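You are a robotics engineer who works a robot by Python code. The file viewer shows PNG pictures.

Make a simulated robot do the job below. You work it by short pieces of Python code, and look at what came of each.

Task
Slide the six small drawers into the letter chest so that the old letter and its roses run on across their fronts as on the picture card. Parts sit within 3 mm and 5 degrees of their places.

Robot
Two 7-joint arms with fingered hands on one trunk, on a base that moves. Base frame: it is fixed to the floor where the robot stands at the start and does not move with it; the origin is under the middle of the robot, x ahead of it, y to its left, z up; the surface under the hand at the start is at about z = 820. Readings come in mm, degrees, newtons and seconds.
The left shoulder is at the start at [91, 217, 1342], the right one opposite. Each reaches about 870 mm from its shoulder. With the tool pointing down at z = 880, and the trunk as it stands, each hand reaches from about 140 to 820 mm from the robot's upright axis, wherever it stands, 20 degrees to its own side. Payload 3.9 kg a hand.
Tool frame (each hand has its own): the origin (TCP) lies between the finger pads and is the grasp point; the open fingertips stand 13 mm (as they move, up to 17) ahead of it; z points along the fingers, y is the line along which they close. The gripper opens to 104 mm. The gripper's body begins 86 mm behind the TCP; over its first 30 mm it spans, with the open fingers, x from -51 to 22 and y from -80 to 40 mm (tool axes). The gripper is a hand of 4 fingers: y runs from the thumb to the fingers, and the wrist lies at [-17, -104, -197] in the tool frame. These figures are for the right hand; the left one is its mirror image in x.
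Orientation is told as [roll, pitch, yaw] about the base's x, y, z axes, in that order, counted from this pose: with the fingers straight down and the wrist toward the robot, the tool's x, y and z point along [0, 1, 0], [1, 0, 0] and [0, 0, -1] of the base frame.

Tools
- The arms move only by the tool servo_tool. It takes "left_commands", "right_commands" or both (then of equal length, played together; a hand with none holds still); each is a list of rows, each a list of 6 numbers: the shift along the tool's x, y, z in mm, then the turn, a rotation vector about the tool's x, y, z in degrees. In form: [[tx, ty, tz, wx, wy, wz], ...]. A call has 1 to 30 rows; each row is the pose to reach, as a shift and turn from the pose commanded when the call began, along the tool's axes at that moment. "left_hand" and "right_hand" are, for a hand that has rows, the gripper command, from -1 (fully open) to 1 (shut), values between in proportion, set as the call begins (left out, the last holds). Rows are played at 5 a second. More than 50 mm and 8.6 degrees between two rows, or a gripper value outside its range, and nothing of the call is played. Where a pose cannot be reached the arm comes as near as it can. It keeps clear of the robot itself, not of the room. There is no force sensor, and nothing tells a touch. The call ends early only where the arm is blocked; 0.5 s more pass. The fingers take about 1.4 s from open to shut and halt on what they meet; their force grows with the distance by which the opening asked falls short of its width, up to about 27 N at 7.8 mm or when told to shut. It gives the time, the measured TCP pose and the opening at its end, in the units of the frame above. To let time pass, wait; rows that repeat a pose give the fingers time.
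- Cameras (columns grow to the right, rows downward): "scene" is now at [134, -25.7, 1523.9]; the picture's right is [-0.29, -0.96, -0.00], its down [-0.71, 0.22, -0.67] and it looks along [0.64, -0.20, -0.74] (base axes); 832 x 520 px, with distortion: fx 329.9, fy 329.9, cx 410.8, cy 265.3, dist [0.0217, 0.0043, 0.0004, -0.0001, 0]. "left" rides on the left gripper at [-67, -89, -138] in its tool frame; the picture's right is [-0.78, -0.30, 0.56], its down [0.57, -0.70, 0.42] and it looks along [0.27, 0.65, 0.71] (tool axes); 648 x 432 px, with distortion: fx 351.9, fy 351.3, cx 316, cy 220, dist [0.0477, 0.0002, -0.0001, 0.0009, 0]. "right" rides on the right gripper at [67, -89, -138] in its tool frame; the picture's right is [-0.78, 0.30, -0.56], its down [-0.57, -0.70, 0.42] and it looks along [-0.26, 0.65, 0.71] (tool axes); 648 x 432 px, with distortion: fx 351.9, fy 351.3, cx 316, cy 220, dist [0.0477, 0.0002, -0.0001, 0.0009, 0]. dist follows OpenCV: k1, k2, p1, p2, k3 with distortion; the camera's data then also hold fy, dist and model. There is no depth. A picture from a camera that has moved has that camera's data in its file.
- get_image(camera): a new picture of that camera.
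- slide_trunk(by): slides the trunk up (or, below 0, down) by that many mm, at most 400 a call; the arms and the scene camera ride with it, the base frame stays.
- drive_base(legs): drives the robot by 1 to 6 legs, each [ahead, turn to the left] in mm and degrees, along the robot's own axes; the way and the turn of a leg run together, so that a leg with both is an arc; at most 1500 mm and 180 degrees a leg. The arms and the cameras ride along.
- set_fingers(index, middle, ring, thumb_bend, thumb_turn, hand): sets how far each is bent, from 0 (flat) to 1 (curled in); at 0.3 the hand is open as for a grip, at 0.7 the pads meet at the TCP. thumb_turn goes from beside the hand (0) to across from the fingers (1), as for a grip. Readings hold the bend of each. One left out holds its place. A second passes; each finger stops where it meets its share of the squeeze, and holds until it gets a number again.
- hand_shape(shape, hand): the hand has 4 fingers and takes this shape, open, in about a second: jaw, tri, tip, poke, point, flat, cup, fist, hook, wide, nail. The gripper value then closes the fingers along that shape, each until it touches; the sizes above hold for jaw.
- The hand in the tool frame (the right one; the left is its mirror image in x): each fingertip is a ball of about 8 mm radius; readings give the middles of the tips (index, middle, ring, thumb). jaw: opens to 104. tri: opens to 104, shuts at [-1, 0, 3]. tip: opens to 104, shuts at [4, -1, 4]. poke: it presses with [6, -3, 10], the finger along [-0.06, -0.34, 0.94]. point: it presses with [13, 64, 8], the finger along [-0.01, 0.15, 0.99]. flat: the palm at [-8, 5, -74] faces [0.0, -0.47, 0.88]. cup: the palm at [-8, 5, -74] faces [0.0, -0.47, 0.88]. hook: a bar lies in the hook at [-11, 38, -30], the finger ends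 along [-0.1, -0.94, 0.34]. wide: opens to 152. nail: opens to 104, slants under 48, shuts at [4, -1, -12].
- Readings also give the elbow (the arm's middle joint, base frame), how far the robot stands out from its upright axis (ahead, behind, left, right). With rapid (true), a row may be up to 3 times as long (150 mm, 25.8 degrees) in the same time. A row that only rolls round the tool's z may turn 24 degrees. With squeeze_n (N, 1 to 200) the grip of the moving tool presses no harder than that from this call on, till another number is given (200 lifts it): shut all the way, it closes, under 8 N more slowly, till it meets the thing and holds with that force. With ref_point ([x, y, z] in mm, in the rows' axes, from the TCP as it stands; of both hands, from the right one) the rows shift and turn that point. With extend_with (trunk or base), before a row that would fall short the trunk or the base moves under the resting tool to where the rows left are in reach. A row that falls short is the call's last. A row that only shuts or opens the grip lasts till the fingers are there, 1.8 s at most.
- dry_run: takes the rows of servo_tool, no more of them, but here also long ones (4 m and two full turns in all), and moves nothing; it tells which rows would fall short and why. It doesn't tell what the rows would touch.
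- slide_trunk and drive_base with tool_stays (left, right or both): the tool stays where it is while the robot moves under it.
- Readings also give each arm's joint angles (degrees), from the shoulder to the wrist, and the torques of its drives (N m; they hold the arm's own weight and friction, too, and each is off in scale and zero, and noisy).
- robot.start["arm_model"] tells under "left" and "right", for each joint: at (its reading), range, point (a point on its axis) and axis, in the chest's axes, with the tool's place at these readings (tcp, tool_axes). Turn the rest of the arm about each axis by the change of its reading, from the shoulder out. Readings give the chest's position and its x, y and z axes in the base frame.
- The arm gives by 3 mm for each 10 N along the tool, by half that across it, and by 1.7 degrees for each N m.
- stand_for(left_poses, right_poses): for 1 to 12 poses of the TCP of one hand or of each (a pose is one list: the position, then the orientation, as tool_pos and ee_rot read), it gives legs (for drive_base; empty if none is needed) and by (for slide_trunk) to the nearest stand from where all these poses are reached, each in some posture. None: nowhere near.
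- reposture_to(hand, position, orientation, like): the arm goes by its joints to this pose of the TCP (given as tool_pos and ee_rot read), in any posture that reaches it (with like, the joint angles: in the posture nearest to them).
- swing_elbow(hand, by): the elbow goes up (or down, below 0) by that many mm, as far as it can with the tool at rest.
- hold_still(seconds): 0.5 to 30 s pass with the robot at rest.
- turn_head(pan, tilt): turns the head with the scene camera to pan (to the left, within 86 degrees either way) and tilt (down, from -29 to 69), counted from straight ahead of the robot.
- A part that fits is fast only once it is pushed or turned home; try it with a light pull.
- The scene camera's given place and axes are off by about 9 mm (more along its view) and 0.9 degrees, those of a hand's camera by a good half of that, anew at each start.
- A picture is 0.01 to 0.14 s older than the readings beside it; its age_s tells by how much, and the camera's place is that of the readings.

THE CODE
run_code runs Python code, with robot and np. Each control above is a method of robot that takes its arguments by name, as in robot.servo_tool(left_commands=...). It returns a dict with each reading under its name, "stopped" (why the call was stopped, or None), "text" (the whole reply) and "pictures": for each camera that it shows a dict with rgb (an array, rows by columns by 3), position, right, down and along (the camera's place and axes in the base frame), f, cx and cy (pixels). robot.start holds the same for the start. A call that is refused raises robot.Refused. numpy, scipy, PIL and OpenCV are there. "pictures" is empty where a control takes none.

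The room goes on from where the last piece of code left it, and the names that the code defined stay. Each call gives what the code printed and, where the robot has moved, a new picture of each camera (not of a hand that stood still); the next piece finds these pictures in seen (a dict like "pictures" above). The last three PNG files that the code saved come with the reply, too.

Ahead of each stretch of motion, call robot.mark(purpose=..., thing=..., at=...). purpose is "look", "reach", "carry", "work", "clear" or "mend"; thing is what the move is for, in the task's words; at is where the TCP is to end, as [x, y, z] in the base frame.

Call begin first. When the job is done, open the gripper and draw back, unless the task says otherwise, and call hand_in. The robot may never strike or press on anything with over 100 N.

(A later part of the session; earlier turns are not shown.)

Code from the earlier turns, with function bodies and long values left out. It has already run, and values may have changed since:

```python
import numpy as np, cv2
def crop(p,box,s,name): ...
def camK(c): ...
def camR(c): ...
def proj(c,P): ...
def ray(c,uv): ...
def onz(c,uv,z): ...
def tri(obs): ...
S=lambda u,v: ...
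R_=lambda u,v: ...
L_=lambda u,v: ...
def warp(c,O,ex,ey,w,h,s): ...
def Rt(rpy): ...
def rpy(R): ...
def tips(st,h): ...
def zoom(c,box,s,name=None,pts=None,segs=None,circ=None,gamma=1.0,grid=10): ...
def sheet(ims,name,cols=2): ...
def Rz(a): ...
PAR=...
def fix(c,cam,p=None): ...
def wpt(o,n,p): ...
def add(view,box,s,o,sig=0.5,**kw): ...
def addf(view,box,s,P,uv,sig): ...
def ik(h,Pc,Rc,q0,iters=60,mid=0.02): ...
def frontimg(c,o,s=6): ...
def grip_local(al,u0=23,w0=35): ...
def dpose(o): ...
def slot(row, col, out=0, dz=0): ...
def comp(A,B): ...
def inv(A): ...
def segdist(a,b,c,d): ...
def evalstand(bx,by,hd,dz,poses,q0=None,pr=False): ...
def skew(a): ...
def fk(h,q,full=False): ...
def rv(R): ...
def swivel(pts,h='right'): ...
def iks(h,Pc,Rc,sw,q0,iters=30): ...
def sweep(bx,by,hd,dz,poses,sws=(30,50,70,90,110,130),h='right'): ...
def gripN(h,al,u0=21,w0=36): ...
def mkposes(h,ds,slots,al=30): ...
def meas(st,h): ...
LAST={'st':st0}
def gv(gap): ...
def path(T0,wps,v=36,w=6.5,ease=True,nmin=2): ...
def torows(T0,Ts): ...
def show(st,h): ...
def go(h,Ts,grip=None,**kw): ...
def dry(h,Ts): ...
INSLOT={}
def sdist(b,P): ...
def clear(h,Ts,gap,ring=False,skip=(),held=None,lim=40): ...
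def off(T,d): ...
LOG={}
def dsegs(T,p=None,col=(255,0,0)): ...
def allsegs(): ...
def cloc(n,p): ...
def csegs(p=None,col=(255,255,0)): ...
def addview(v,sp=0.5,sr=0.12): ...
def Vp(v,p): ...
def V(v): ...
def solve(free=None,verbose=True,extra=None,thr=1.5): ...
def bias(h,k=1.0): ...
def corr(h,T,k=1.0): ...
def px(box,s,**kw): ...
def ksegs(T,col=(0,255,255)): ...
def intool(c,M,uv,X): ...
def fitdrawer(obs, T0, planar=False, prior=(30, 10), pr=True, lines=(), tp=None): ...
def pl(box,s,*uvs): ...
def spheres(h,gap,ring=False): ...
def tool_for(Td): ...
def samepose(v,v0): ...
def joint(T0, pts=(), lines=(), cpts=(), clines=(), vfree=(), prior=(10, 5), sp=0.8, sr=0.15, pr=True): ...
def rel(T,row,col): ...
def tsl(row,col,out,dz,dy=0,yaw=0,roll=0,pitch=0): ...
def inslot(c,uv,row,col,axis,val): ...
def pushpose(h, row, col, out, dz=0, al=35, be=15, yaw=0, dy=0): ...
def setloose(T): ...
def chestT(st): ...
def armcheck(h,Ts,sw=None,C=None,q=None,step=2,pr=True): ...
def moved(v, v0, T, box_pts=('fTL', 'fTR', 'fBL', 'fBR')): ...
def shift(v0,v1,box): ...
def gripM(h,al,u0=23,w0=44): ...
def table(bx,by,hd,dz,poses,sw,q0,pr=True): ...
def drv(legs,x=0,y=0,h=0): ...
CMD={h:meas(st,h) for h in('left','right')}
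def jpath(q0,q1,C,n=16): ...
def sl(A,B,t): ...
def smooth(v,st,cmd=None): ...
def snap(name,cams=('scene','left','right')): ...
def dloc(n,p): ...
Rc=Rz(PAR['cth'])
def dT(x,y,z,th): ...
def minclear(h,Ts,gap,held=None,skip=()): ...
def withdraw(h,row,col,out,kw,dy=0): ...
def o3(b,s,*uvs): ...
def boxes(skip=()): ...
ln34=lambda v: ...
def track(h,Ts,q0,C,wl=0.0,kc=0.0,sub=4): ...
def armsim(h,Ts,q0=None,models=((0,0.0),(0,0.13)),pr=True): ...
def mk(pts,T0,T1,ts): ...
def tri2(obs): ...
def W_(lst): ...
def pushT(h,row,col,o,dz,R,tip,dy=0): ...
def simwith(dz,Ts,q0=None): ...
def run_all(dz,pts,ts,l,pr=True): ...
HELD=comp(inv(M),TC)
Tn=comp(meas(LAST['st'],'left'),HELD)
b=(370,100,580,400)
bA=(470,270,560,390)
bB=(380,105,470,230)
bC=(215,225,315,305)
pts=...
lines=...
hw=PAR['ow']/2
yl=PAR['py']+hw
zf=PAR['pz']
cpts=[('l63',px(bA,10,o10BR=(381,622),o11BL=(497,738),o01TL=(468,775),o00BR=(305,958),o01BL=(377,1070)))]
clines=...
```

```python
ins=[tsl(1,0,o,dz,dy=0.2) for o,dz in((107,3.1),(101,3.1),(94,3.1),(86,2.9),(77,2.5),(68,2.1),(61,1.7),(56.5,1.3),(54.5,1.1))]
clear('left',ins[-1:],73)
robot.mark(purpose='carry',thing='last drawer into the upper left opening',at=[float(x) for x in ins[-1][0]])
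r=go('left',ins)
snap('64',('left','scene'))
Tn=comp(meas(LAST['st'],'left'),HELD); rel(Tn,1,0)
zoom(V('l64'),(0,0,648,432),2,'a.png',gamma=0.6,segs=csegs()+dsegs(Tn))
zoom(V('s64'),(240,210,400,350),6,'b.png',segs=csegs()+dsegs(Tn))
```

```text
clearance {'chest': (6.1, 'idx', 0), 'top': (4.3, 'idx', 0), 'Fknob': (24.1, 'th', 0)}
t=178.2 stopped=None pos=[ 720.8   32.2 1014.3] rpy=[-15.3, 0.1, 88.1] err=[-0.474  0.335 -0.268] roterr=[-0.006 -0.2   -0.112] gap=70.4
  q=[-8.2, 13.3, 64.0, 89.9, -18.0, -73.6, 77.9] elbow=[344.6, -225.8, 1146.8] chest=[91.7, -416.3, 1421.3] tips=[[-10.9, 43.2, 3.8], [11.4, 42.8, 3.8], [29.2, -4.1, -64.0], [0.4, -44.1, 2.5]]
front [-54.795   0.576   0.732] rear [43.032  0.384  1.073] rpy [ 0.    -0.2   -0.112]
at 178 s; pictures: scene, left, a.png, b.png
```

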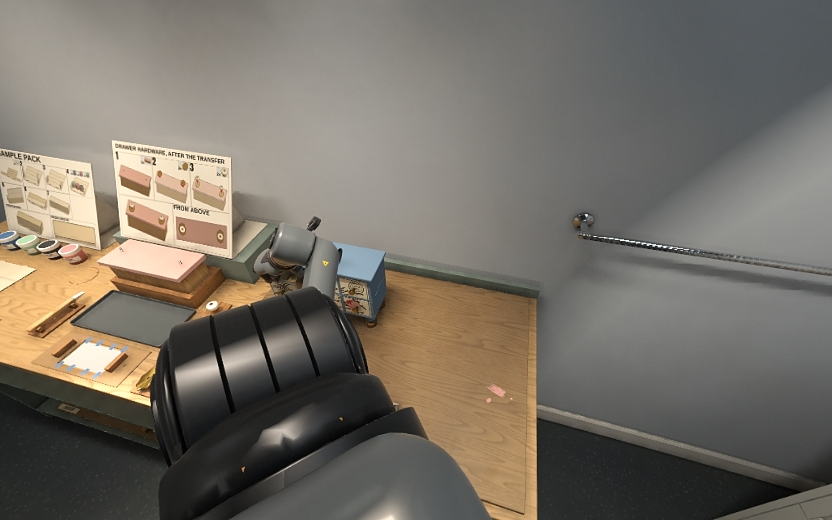

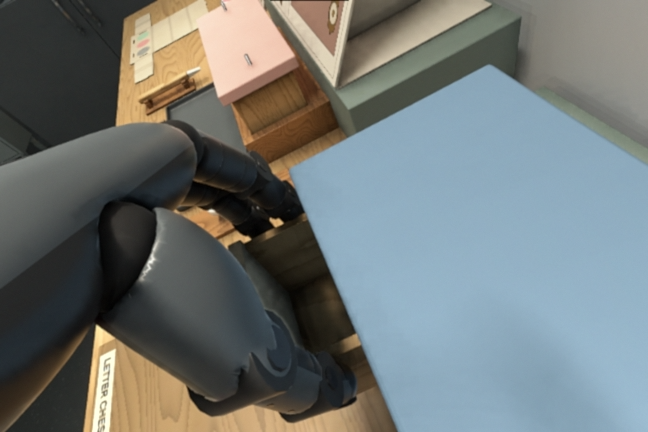

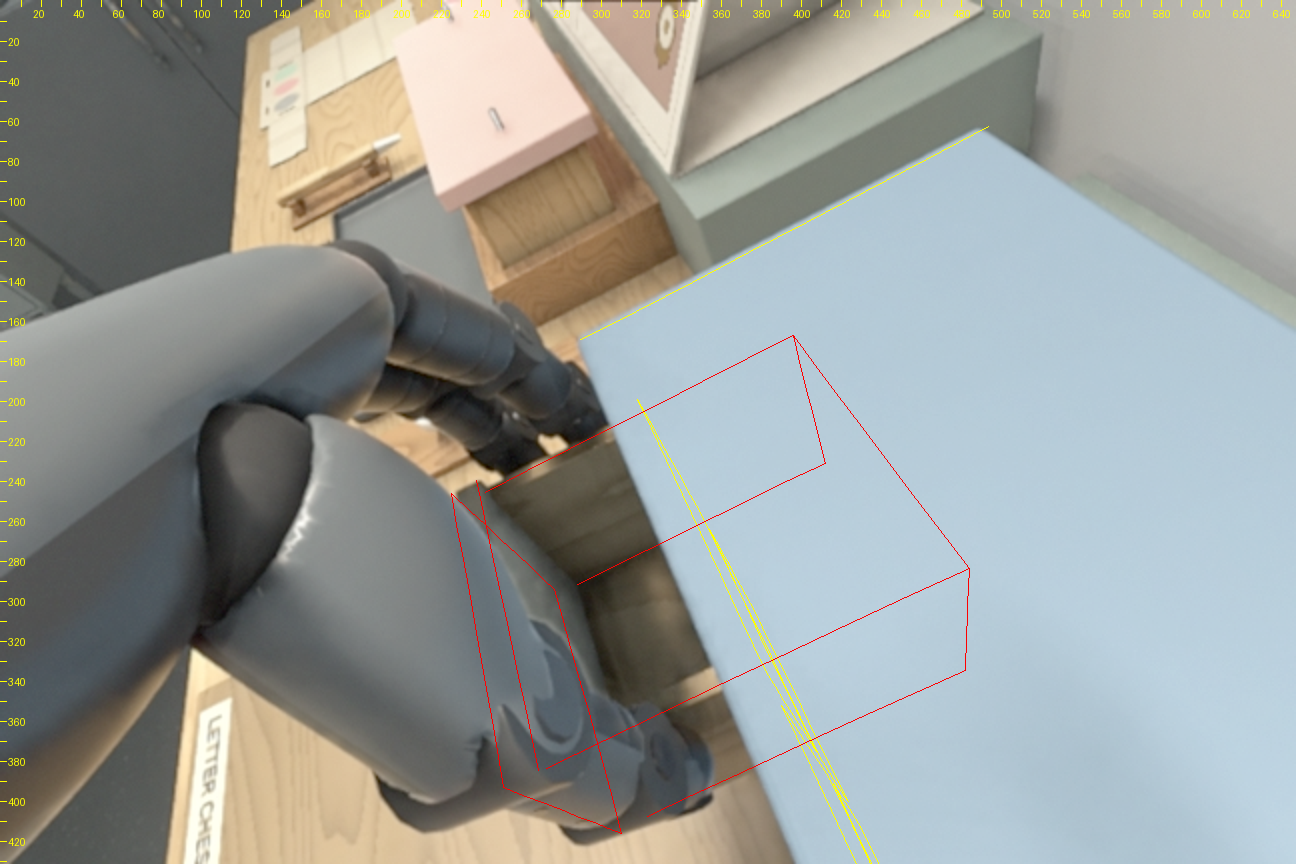

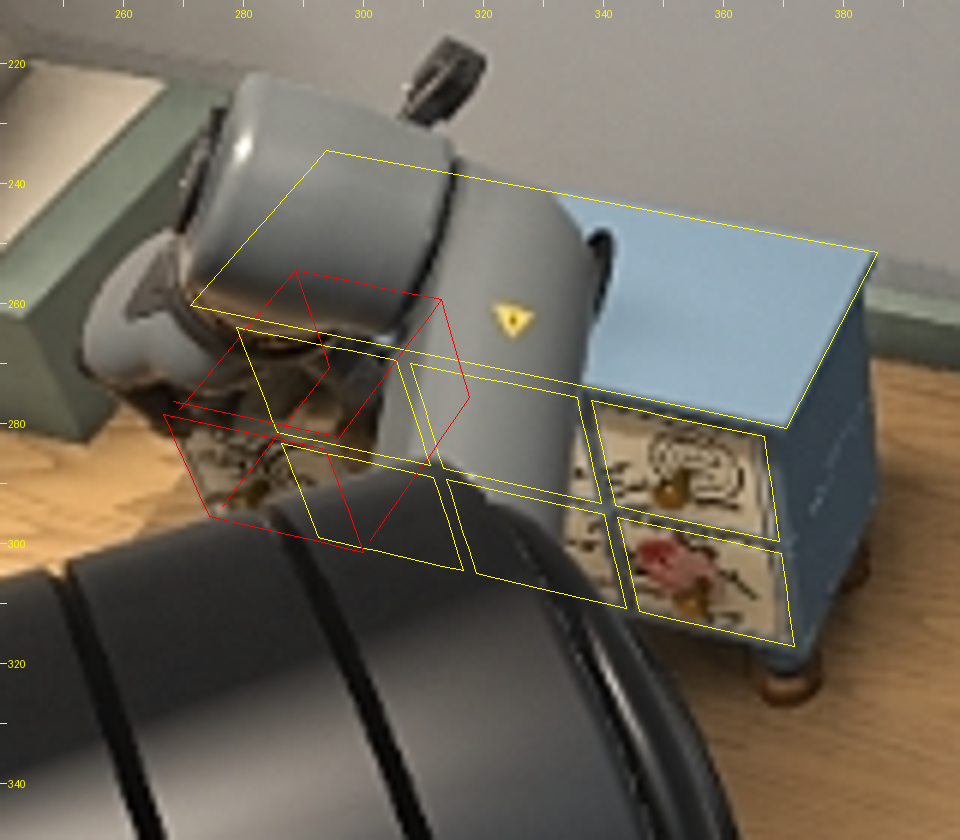

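```python
out0=54.8
S0=slot(1,0,out0,0)
from scipy.spatial.transform import Rotation as Rot
def tipped(a):
    Rr=Rot.from_euler('y',-a,degrees=True).as_matrix(); piv=np.array([out0,0,0])
    return comp(S0,(piv-Rr@piv,Rr))
Tt=tipped(6.5); print('tipped knob tip',comp(inv(S0),comp(Tt,(np.array([-18.2,0,33]),np.eye(3))))[0])
c0=CMD['left']; Rm=Rt([-33,12,88.17]); ti=np.array([-11.6,55.5,4.2])
print('idx now',comp(inv(S0),(c0[0]+c0[1]@ti,np.eye(3)))[0])
def bytip(p,t):
    R=sl(c0,(c0[0],Rm),t); return (S0[0]+S0[1]@np.array(p,float)-R@ti,R)
W=[c0]+[bytip(p,t) for p,t in (((36.5,55.7,59),.02),((26,56,67),.15),((10,56,69),.35),((-8,56,64),.58),((-25,52,54),.8),((-37,38,40),.95),((-40,19,30),1),((-39,5,26.5),1),((-38,0,26),1))]
for T_ in (S0,Tt):
    setloose(T_); clear('left',W,96)
setloose(None)
pp=[pushT('left',1,0,o,dz,Rm,ti) for o,dz in zip((61,54,45,36,27,18,10,4.5,1,-1.7),(-6,-5,-3.5,-2.5,-2,-1.5,-1,-1,-1,-1))]
clear('left',pp,96)
armsim('left',W+pp); d=dry('left',W+pp)
for T in W: print(T[0].round(1),rpy(T[1]).round(1))
```

```text
tipped knob tip [-21.466  -0.     24.524]
idx now [41.277 55.578 54.173]
clearance {'chest': (9.8, 'idx', 0), 'top': (4.4, 'idx', 0), 'Fknob': (13.9, 'th', 0), 'dr': (4.9, 'th', 0), 'drknob': (12.4, 'idx', 9)}
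clearance {'chest': (9.8, 'idx', 0), 'top': (4.4, 'idx', 0), 'Fknob': (13.9, 'th', 0), 'dr': (6.6, 'th', 0), 'drknob': (8.9, 'idx', 9)}
clearance {'chest': (17.1, 'idx', 9), 'top': (27.9, 'th', 9), 'Fknob': (14.8, 'th', 9)}
sw [12, 12, 12, 13, 11, 9, 8, 7, 5, 5] 
 clear [84, 90, 99, 94, 85, 84, 83, 80, 77, 76] 75 margin 11 [ -5.  -1.  71. 103.  -9. -63.  80.]
sw [9, 6, 4, 4, 2, 1, -1, -2, -3, -4] 
 clear [82, 85, 92, 90, 83, 82, 80, 77, 75, 73] 72 margin 11 [  2.  -2.  79. 102. -12. -63.  72.]
every row is in reach
left fingertips at the last pose, as now bent (base frame): [[721.0, 20.0, 994.0], [703.0, 18.0, 982.0], [649.0, -16.0, 1037.0], [709.0, -66.0, 1007.0]]
[ 721.3   31.9 1014.6] [-15.1   0.1  88.2]
[ 716.5   32.1 1019.5] [-15.5   0.3  88.2]
[ 706.2   32.8 1028.5] [-17.8   1.9  88.4]
[ 690.4   33.3 1032.1] [-21.3   4.3  88.6]
[ 672.5   34.  1028.9] [-25.4   7.   88.6]
[ 655.3   30.8 1020.5] [-29.4   9.6  88.5]
[ 642.8   17.4 1007.7] [-32.1  11.4  88.3]
[639.1  -1.5 998.1] [-33.   12.   88.2]
[639.7 -15.5 994.6] [-33.   12.   88.2]
[640.5 -20.5 994.1] [-33.   12.   88.2]
at 178 s; pictures: scene
```

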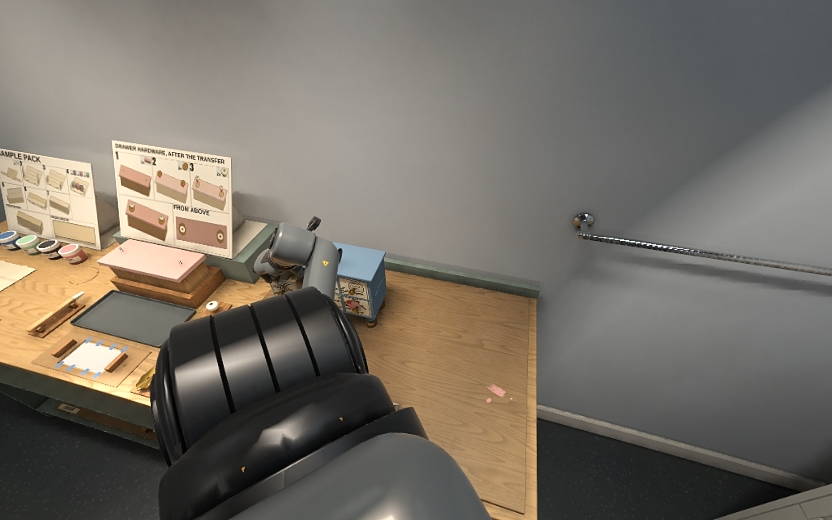

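```python
Rm=Rt([-26,11,88.17])
W=[c0]+[bytip(p,t) for p,t in (((36.5,55.7,59),.02),((26,56,67),.15),((10,56,69),.35),((-8,56,64),.58),((-25,52,54),.8),((-37,38,40),.95),((-40,19,30),1),((-39,5,26.5),1),((-38,0,26),1))]
for T_ in (S0,Tt):
    setloose(T_); clear('left',W,96)
setloose(None); armsim('left',W)
robot.mark(purpose='reach',thing='knob of the last drawer, to push it home',at=[float(x) for x in W[-1][0]])
r=go('left',W,grip=gv(97))
snap('65',('left','scene'))
print([comp(inv(S0),(t,np.eye(3)))[0].round(1) for t in tips(LAST['st'],'left')])
zoom(V('l65'),(200,100,560,432),3.5,'a.png',gamma=0.7,segs=dsegs(Tt)+ksegs(Tt))
zoom(V('s65'),(240,210,400,350),6,'b.png',segs=csegs()+dsegs(Tt)+ksegs(Tt))
```

```text
clearance {'chest': (9.8, 'idx', 0), 'top': (4.4, 'idx', 0), 'Fknob': (13.9, 'th', 0), 'dr': (4.9, 'th', 0), 'drknob': (12.4, 'idx', 9)}
clearance {'chest': (9.8, 'idx', 0), 'top': (4.4, 'idx', 0), 'Fknob': (13.9, 'th', 0), 'dr': (6.6, 'th', 0), 'drknob': (8.9, 'idx', 9)}
sw [12, 12, 13, 13, 10] 
 clear [84, 90, 99, 97, 90] 84 margin 15 [-11.  -8.  71. 111.  -8. -68.  75.]
sw [9, 6, 4, 3, 1] 
 clear [82, 85, 91, 91, 86] 82 margin 14 [ -1.  -9.  80. 111. -11. -68.  66.]
t=181.7 stopped=None pos=[639.5 -19.6 995.5] rpy=[-26.1, 11.2, 88.2] err=[-0.772  0.774  0.931] roterr=[-0.203 -0.092  0.049] gap=94.3
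  q=[-21.3, -5.5, 60.8, 111.6, -3.9, -68.2, 84.6] elbow=[230.2, -253.7, 1145.1] chest=[91.5, -416.4, 1421.5] tips=[[-11.9, 55.8, 3.6], [10.9, 56.1, 4.0], [29.2, -6.5, -54.5], [0.6, -57.6, 2.2]]
[array([-38.8,   1.2,  27.4]), array([-59.1,  -0.6,  17.1]), array([-101.3,  -53.4,   72.9]), array([ -50.6, -110.9,   45.2])]
at 182 s; pictures: scene, left, a.png, b.png
```

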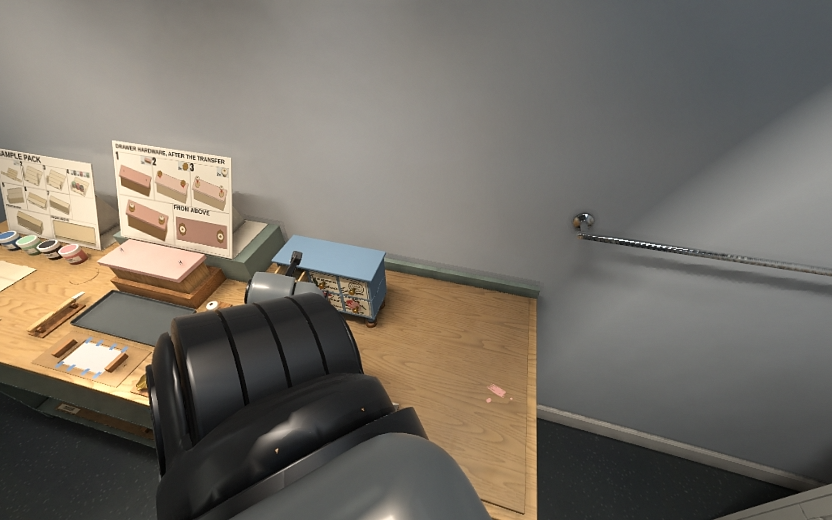

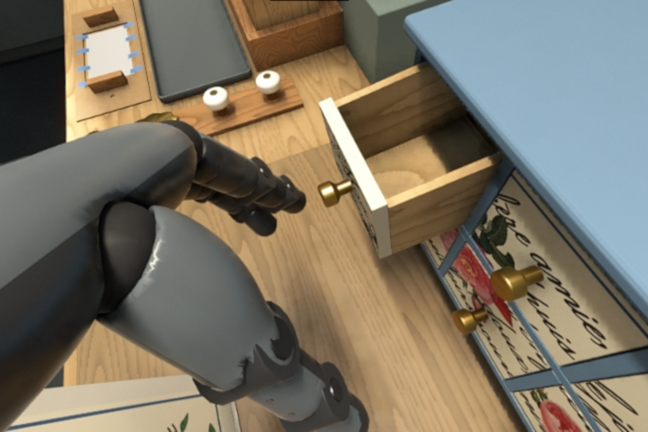

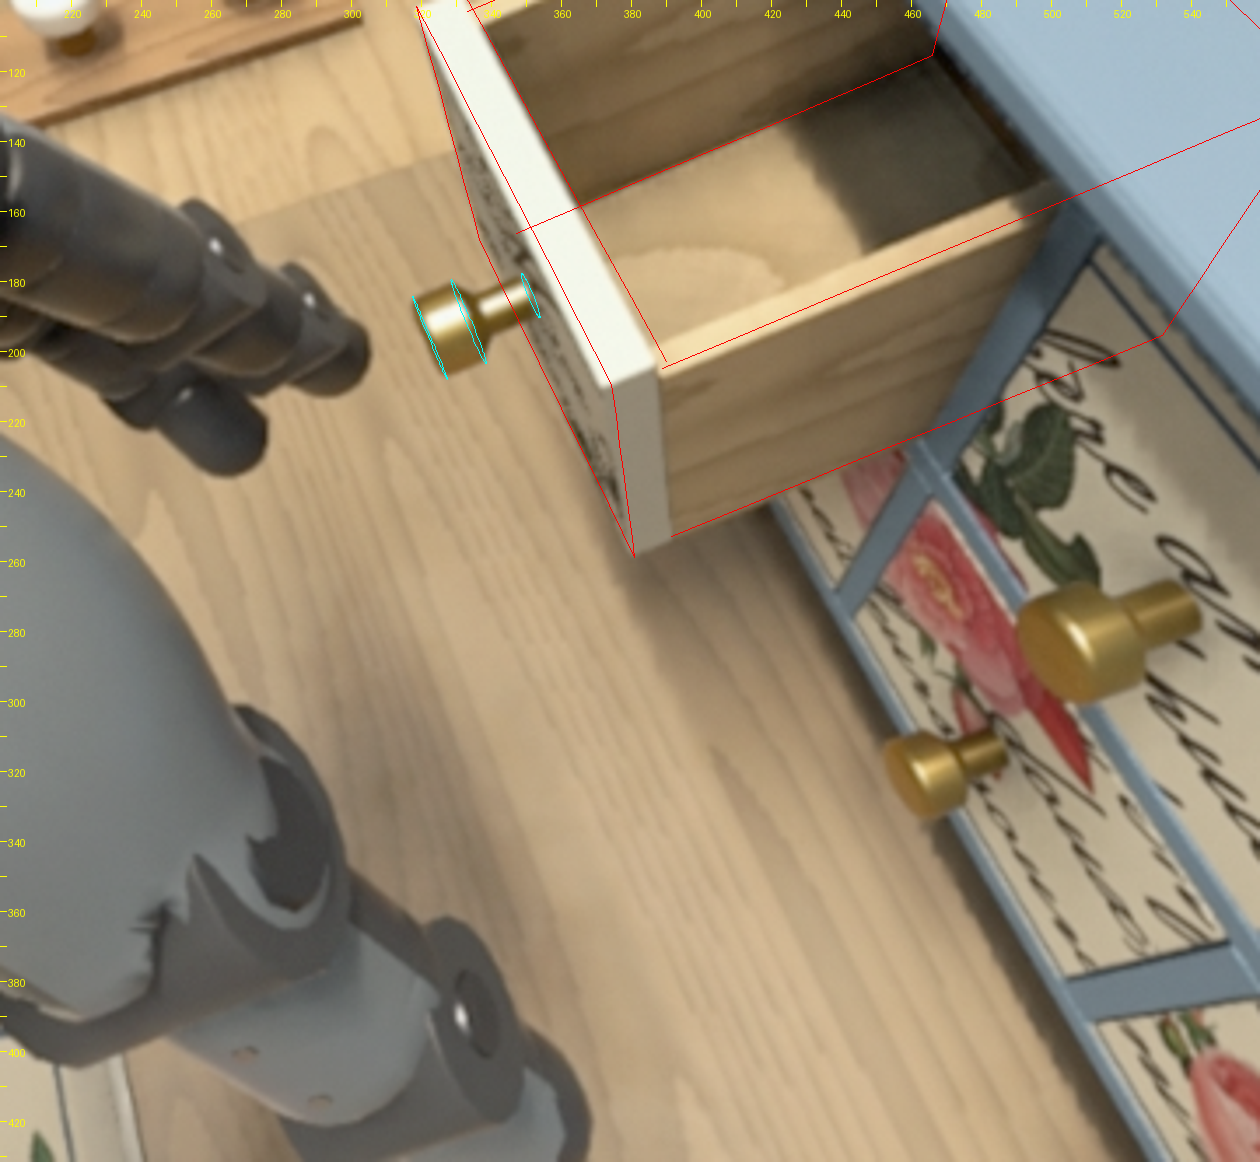

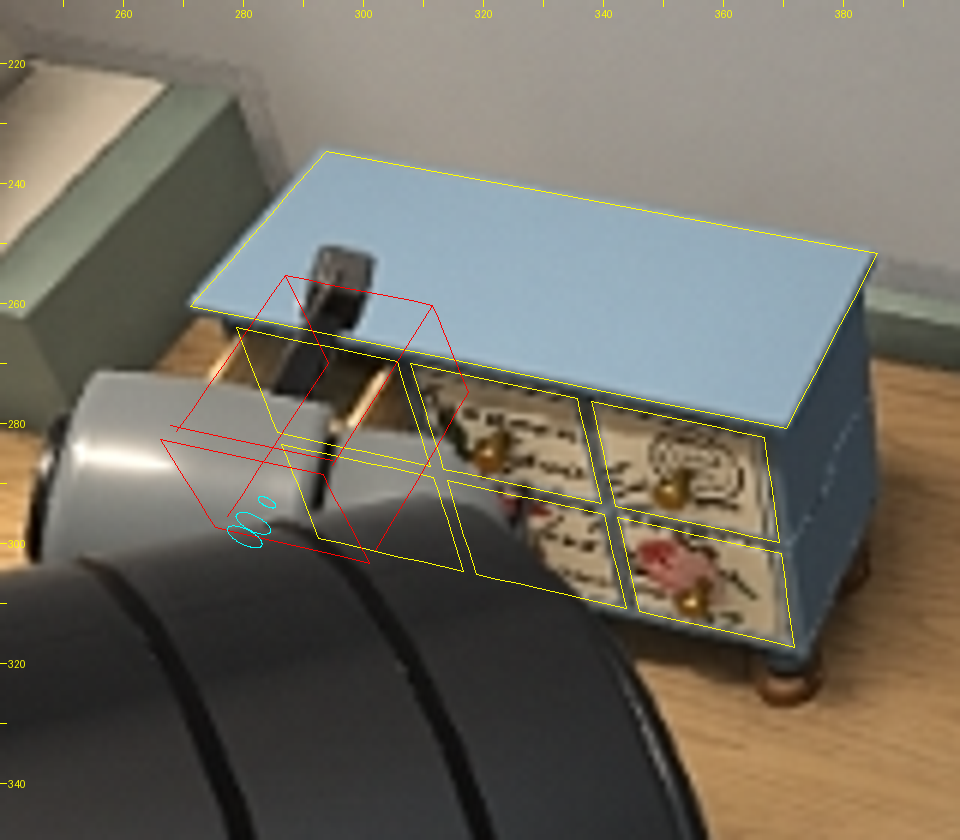

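```python
ti=np.array(LAST['st']['left_fingertips'][0])
pp=[pushT('left',1,0,o,dz,Rm,ti,dy=-0.6) for o,dz in zip((61,55,47,38,28,18,10,4.5,1,-1.5),(-7,-6.5,-5,-3.5,-2.3,-1.5,-1,-1,-1,-1))]
clear('left',pp,96)
robot.mark(purpose='work',thing='push the last drawer home',at=[float(x) for x in pp[-1][0]])
r=go('left',pp)
snap('66',('left','scene'))
Tn=slot(1,0,0,0)
print([comp(inv(Tn),(t,np.eye(3)))[0].round(1) for t in tips(LAST['st'],'left')])
zoom(V('l66'),(200,60,560,432),3.2,'a.png',gamma=0.7,segs=csegs()+ksegs(Tn)+ksegs(slot(1,1,0,0))+ksegs(slot(0,0,0,0))+ksegs(slot(0,1,0,0)))
zoom(V('s66'),(240,210,400,350),6,'b.png',segs=csegs()+ksegs(Tn))
```

```text
clearance {'chest': (17.3, 'idx', 9), 'top': (27.7, 'idx', 9), 'Fknob': (15.5, 'th', 9)}
t=184.0 stopped=None pos=[ 706.7  -22.  1001.6] rpy=[-26.0, 11.2, 88.3] err=[-1.598  1.572  1.632] roterr=[-0.2    0.006  0.13 ] gap=94.3
  q=[-17.9, 6.1, 56.9, 102.0, -4.3, -70.9, 90.5] elbow=[285.0, -218.2, 1146.9] chest=[91.3, -416.5, 1421.0] tips=[[-11.9, 55.8, 3.6], [10.9, 56.1, 4.0], [29.2, -6.5, -54.5], [0.6, -57.6, 2.2]]
[array([-26.5,   0.9,  33.4]), array([-46.8,  -0.8,  23.2]), array([-88.8, -53.7,  79.1]), array([ -38.1, -111.2,   51.3])]
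at 184 s; pictures: scene, left, a.png, b.png
```

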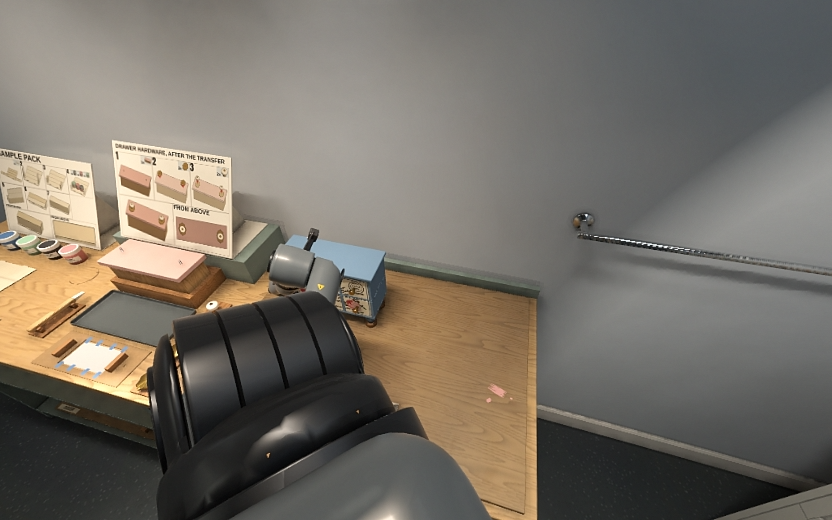

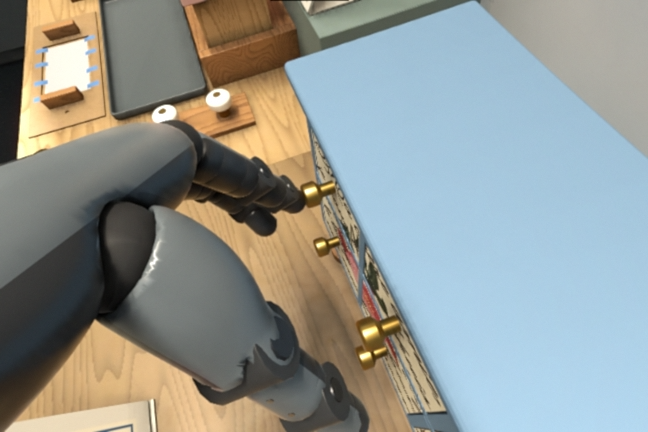

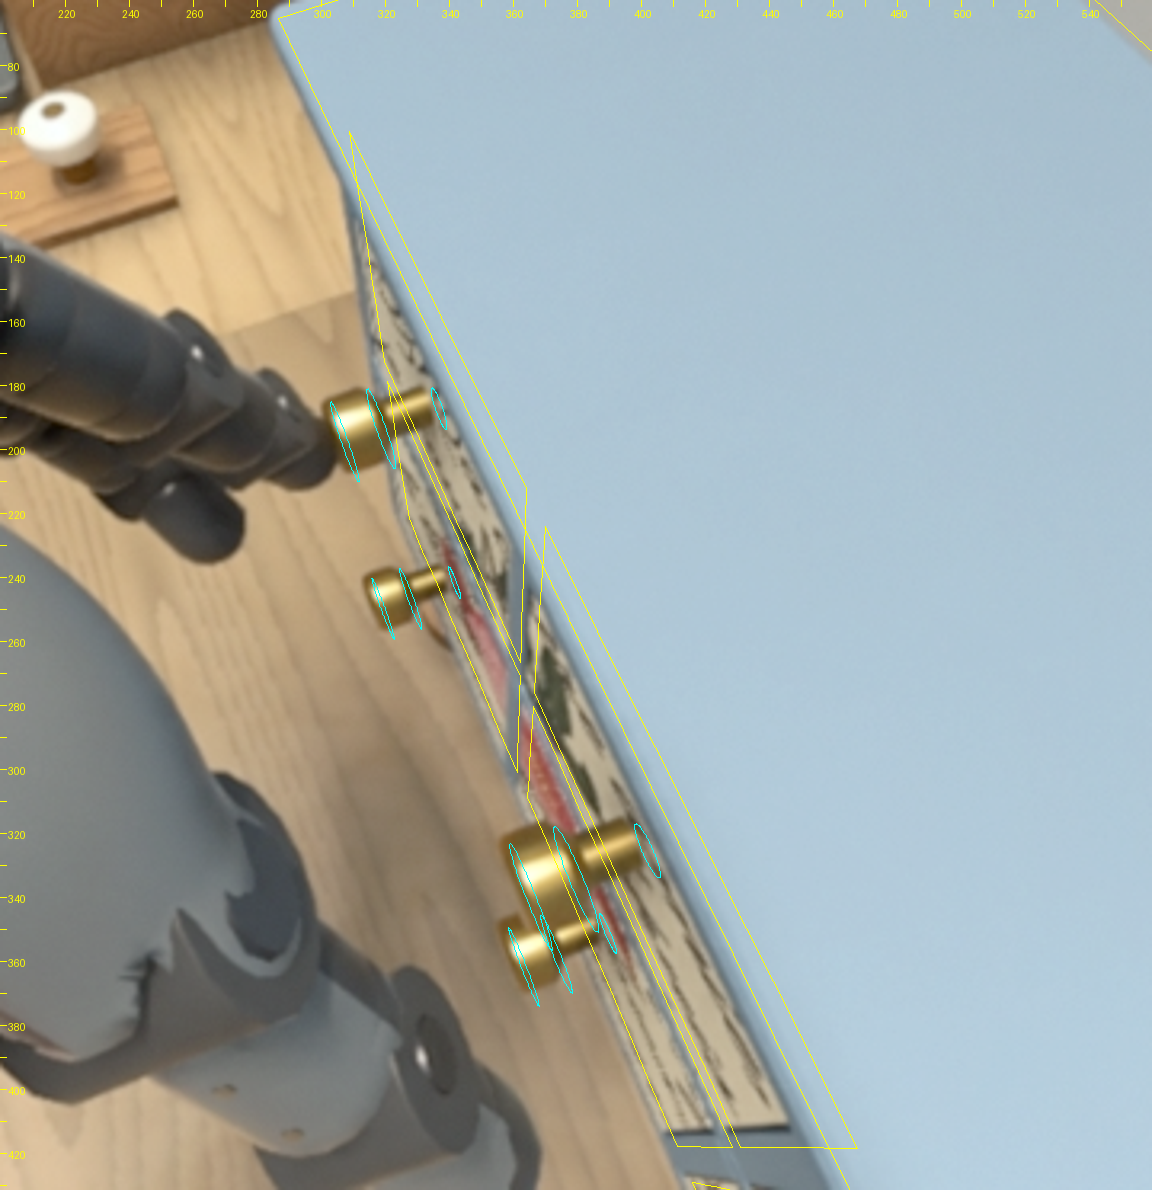

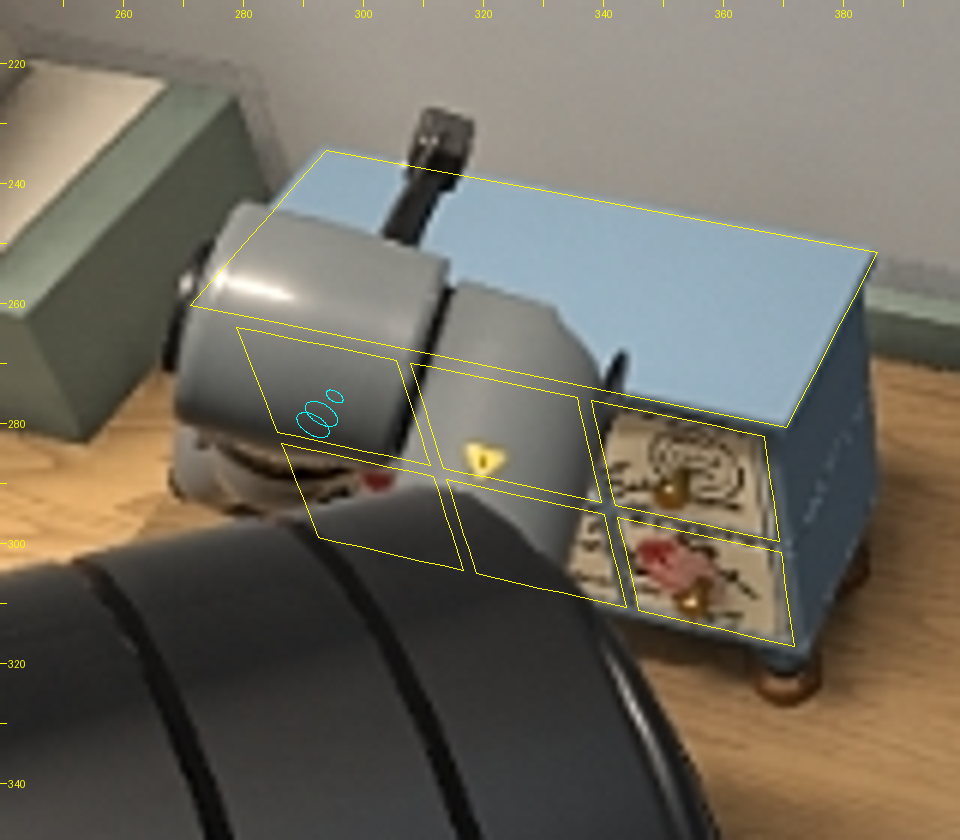

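```python
INSLOT['C']=(1,0)
c0=CMD['left']
def camat(T):
    c=dict(V('l66')); M=meas(LAST['st'],'left'); D=comp(T,inv(M))
    c['position']=D[0]+D[1]@np.array(c['position'])
    for k in ('right','down','along'): c[k]=D[1]@np.array(c[k])
    return c
corners=[slot(r_,c_,0,0)[0]+Rc@np.array([0,dy,dz]) for r_,c_,dy,dz in((0,0,38,0),(0,2,-38,0),(1,0,38,66),(1,2,-38,66))]
for p,e in (((625,140,1090),(-15,5,45)),((625,140,1090),(-10,0,20)),((615,150,1080),(-10,-10,10)),((620,160,1090),(0,-10,0))):
    T=(np.array(p,float),Rt(e))
    W=[(c0[0]+Rc@np.array([-32,0,5]),c0[1]),(np.array([640,35,1045.]),sl(c0,T,0.35)),T]
    P=path(c0,W,v=36,w=8)
    m=minclear('left',P[1:],96,None)
    print(p,e,len(P),[np.array(proj(camat(T),X)).ravel()[:2].round().tolist() for X in corners],{k:round(float(x)) for k,x in m.items() if x<70}); armsim('left',P)
```

```text
(625, 140, 1090) (-15, 5, 45) 9 [[487.0, 266.0], [963.0, 395.0], [505.0, 183.0], [1690.0, 356.0]] {'chest': 56, 'top': 58, 'Fknob': 53, 'Cknob': 34}
sw [21, 31, 42, 51, 54] 
 clear [92, 122, 159, 192, 206] 92 margin 17 [-49.  23.  69.  95.  52. -63.  30.]
sw [19, 24, 30, 34, 33] 
 clear [90, 116, 147, 172, 179] 90 margin 22 [-33.  20.  81.  94.  41. -73.  19.]
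(625, 140, 1090) (-10, 0, 20) 12 [[455.0, 240.0], [820.0, 180.0], [432.0, 150.0], [1054.0, -22.0]] {'chest': 53, 'top': 56, 'Aknob': 67, 'Fknob': 51, 'Cknob': 31}
sw [21, 30, 42, 52, 60, 64] 
 clear [92, 116, 146, 171, 197, 219] 92 margin 11 [-55.  27.  67.  90.  72. -56.  -2.]
sw [19, 23, 31, 35, 37, 36] 
 clear [90, 110, 137, 157, 173, 184] 90 margin 22 [-35.  23.  84.  89.  55. -73. -11.]
(615, 150, 1080) (-10, -10, 10) 14 [[456.0, 253.0], [778.0, 150.0], [417.0, 152.0], [878.0, -51.0]] {'chest': 52, 'top': 56, 'Aknob': 65, 'Fknob': 49, 'Cknob': 30}
sw [21, 29, 40, 51, 63, 72, 73] 
 clear [92, 110, 135, 151, 169, 195, 214] 92 margin 5 [-59.  26.  66.  85.  93. -48. -27.]
sw [19, 22, 30, 35, 38, 38, 36] 
 clear [89, 106, 128, 143, 156, 170, 178] 89 margin 21 [-36.  21.  88.  85.  69. -70. -31.]
(620, 160, 1090) (0, -10, 0) 15 [[473.0, 231.0], [770.0, 57.0], [412.0, 140.0], [816.0, -156.0]] {'chest': 52, 'top': 55, 'Aknob': 65, 'Fknob': 49, 'Cknob': 30}
sw [21, 29, 40, 51, 63, 75, 79, 78] 
 clear [92, 110, 133, 151, 168, 194, 221, 231] 92 margin 1 [-63.  29.  64.  85.  95. -45. -37.]
sw [19, 22, 29, 35, 39, 39, 37, 34] 
 clear [90, 105, 125, 142, 156, 169, 182, 185] 90 margin 21 [-36.  23.  88.  85.  67. -70. -42.]
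at 184 s; pictures: none, as the robot has not moved
```

```python
T=(np.array([625.,145,1095]),Rt((-15,5,50)))
P=path(c0,[(c0[0]+Rc@np.array([-32,0,5]),c0[1]),(np.array([640,35,1045.]),sl(c0,T,0.35)),T],v=36,w=8)
robot.mark(purpose='clear',thing='letter chest',at=[float(x) for x in T[0]])
r=go('left',P,grip=-1)
snap('67',('left','scene'))
ks=sum([ksegs(slot(r_,c_,0,0)) for r_ in (0,1) for c_ in (0,1,2)],[])
zoom(V('s67'),(260,225,395,335),8,'a.png')
zoom(V('s67'),(260,225,395,335),8,'b.png',segs=csegs()+ks)
zoom(V('l67'),(400,100,648,432),4,'c.png',gamma=0.7)
```

```text
t=186.3 stopped=None pos=[ 623.4  146.3 1095.9] rpy=[-15.3, 5.0, 49.9] err=[-1.6  1.3  0.9] roterr=[-0.192 -0.229 -0.074] gap=102.5
  q=[-47.6, 22.3, 70.0, 95.7, 48.1, -63.9, 34.8] elbow=[231.2, -83.4, 1251.5] chest=[91.6, -416.2, 1420.8] tips=[[-12.3, 53.3, 4.3], [11.8, 59.4, 3.6], [29.2, -6.5, -54.5], [0.7, -59.8, 1.5]]
at 186 s; pictures: scene, left, a.png, b.png, c.png
```

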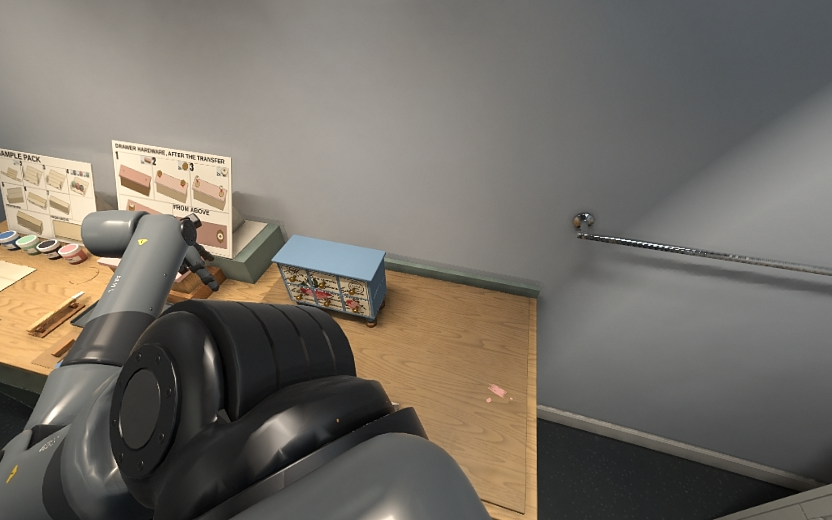

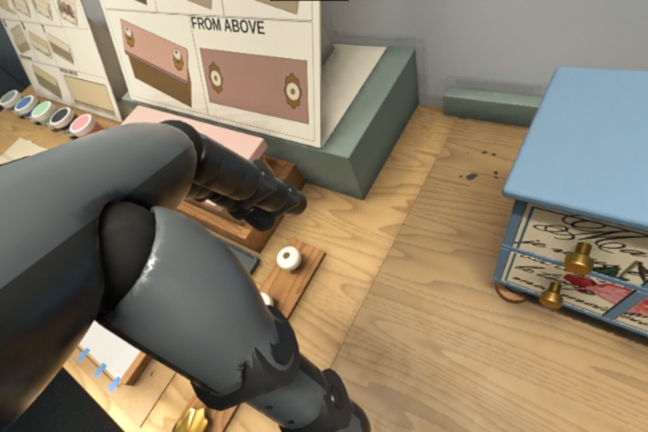

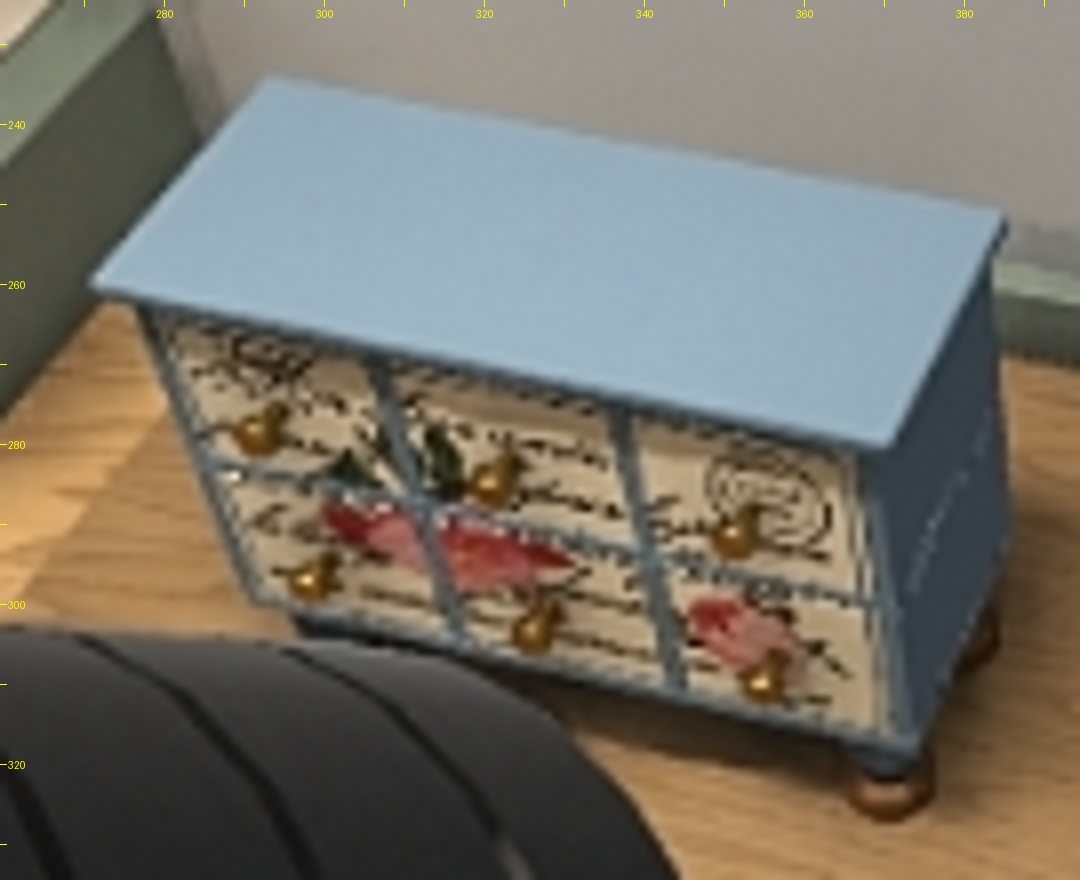

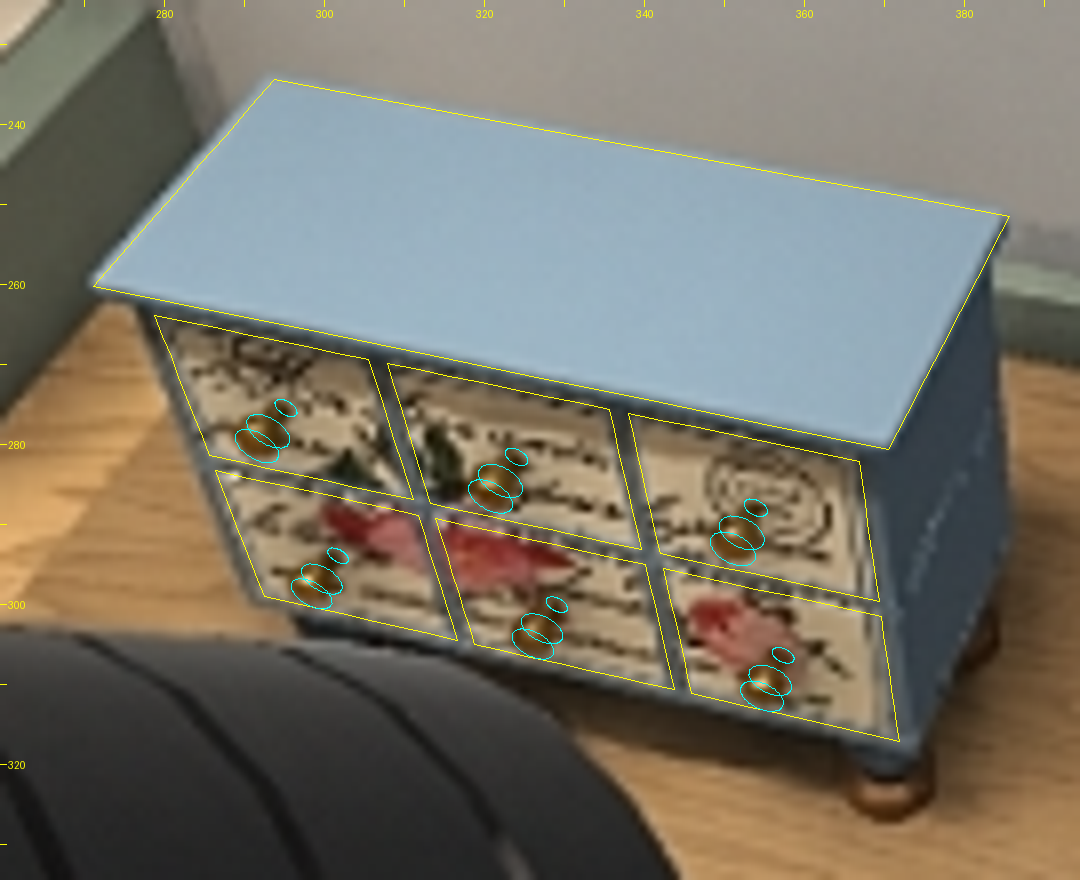

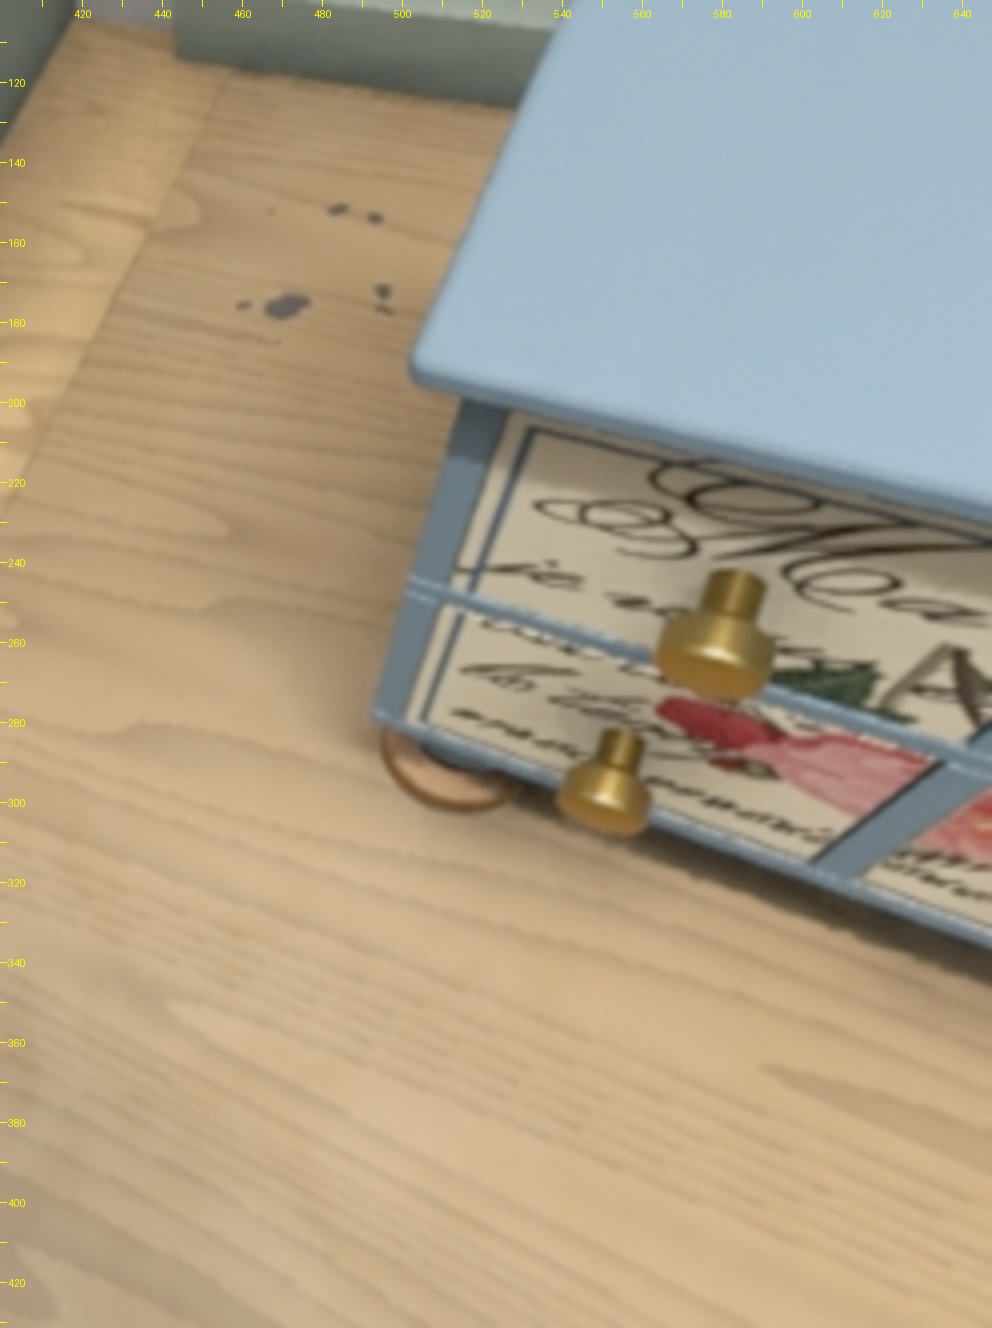

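```python
print({k:round(float(PAR[k]),1) for k in ('kx','ky','kth','kW','kH','kB','kD')})
for v,uv in (('l58',(571.5,115)),('l66',(157,399)),('l65',(234,398))):
    print(v,onz(V(v),uv,833.3).round(1))
zoom(V('l66'),(0,340,260,432),4,'a.png'); zoom(V('l65'),(0,340,260,432),4,'b.png')
print(LAST['st']['left_finger_gap'],LAST['st']['right_finger_gap'],LAST['st']['left_tool_pos'],LAST['st']['right_tool_pos'])
```

```text
{'kx': 558.8, 'ky': -137.6, 'kth': -1.5, 'kW': 298.7, 'kH': 193.8, 'kB': 92.5, 'kD': 129.7}
l58 [556.   -6.6 833.3]
l66 [555.6  -3.3 833.3]
l65 [553.5 -26.  833.3]
102.5 93.4 [623.4, 146.3, 1095.9] [71.4, -982.8, 1270.2]
at 186 s; pictures: a.png, b.png
```

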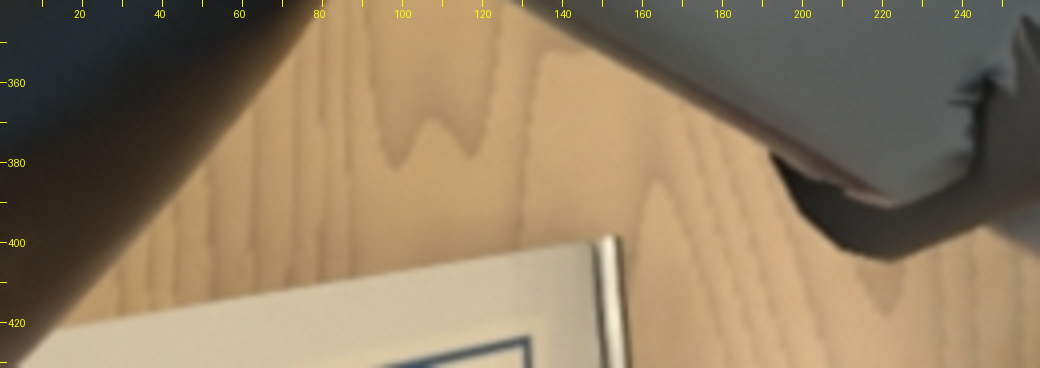

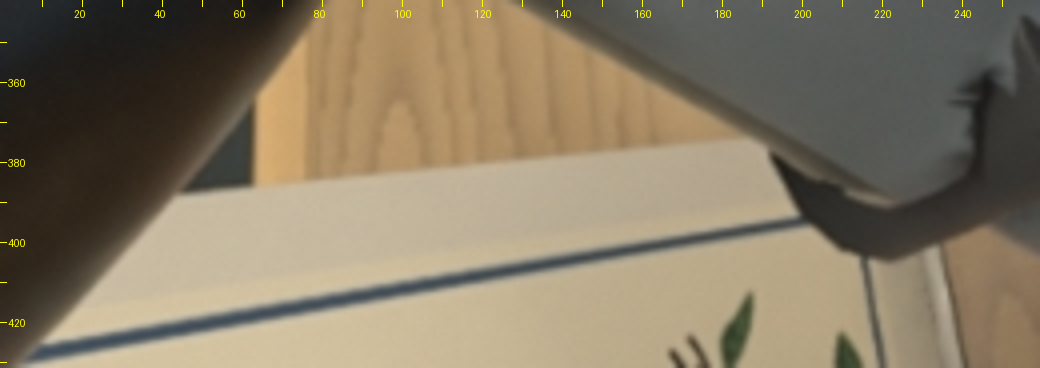

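```python
X=np.array([556,-5,833.3])
print('l38',onz(V('l38'),(407,28),833.3).round(1))
from PIL import Image,ImageDraw
tiles=[]
for k in LOG:
    for pre_ in 'slr':
        try: c=V(pre_+k)
        except Exception: continue
        if np.dot(X-np.array(c['position']),np.array(c['along']))<50: continue
        uv=np.array(proj(c,X)).ravel()[:2]; h,w=c['rgb'].shape[:2]
        if 25<uv[0]<w-25 and 15<uv[1]<h-15:
            im=Image.fromarray(np.array(c['rgb']).astype(np.uint8)).crop((int(uv[0])-30,int(uv[1])-30,int(uv[0])+30,int(uv[1])+30)).resize((180,180),Image.BICUBIC)
            d_=ImageDraw.Draw(im); cx,cy=(uv[0]-int(uv[0])+30.5)*3,(uv[1]-int(uv[1])+30.5)*3
            d_.ellipse((cx-4,cy-4,cx+4,cy+4),outline=(255,0,0)); d_.text((3,3),pre_+k,fill=(0,255,255)); tiles.append((pre_+k,im))
tiles=[t for t in tiles if t[0][0]!='s' or int(t[0][1:])<21][:48]
sh=Image.new('RGB',(8*180,((len(tiles)+7)//8)*180))
for i,(n,im) in enumerate(tiles): sh.paste(im,((i%8)*180,(i//8)*180))
sh.save('a.png'); print([t[0] for t in tiles])
```

```text
l38 [554.7  -6.3 833.3]
['s1', 'l1', 's2', 's3', 's4', 's5', 's6', 's7', 'l7', 'r7', 's0', 'l0', 's8', 'l8', 's9', 'l9', 's10', 'l10', 's11', 'l11', 's12', 'r12', 's13', 'r13', 's14', 'r14', 's15', 'l15', 'r15', 's16', 'l16', 's17', 'l17', 's18', 'l18', 's19', 'l19', 'r19', 'l28', 'l35', 'l36', 'l38', 'l58', 'l65', 'l66']
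at 186 s; pictures: a.png
```

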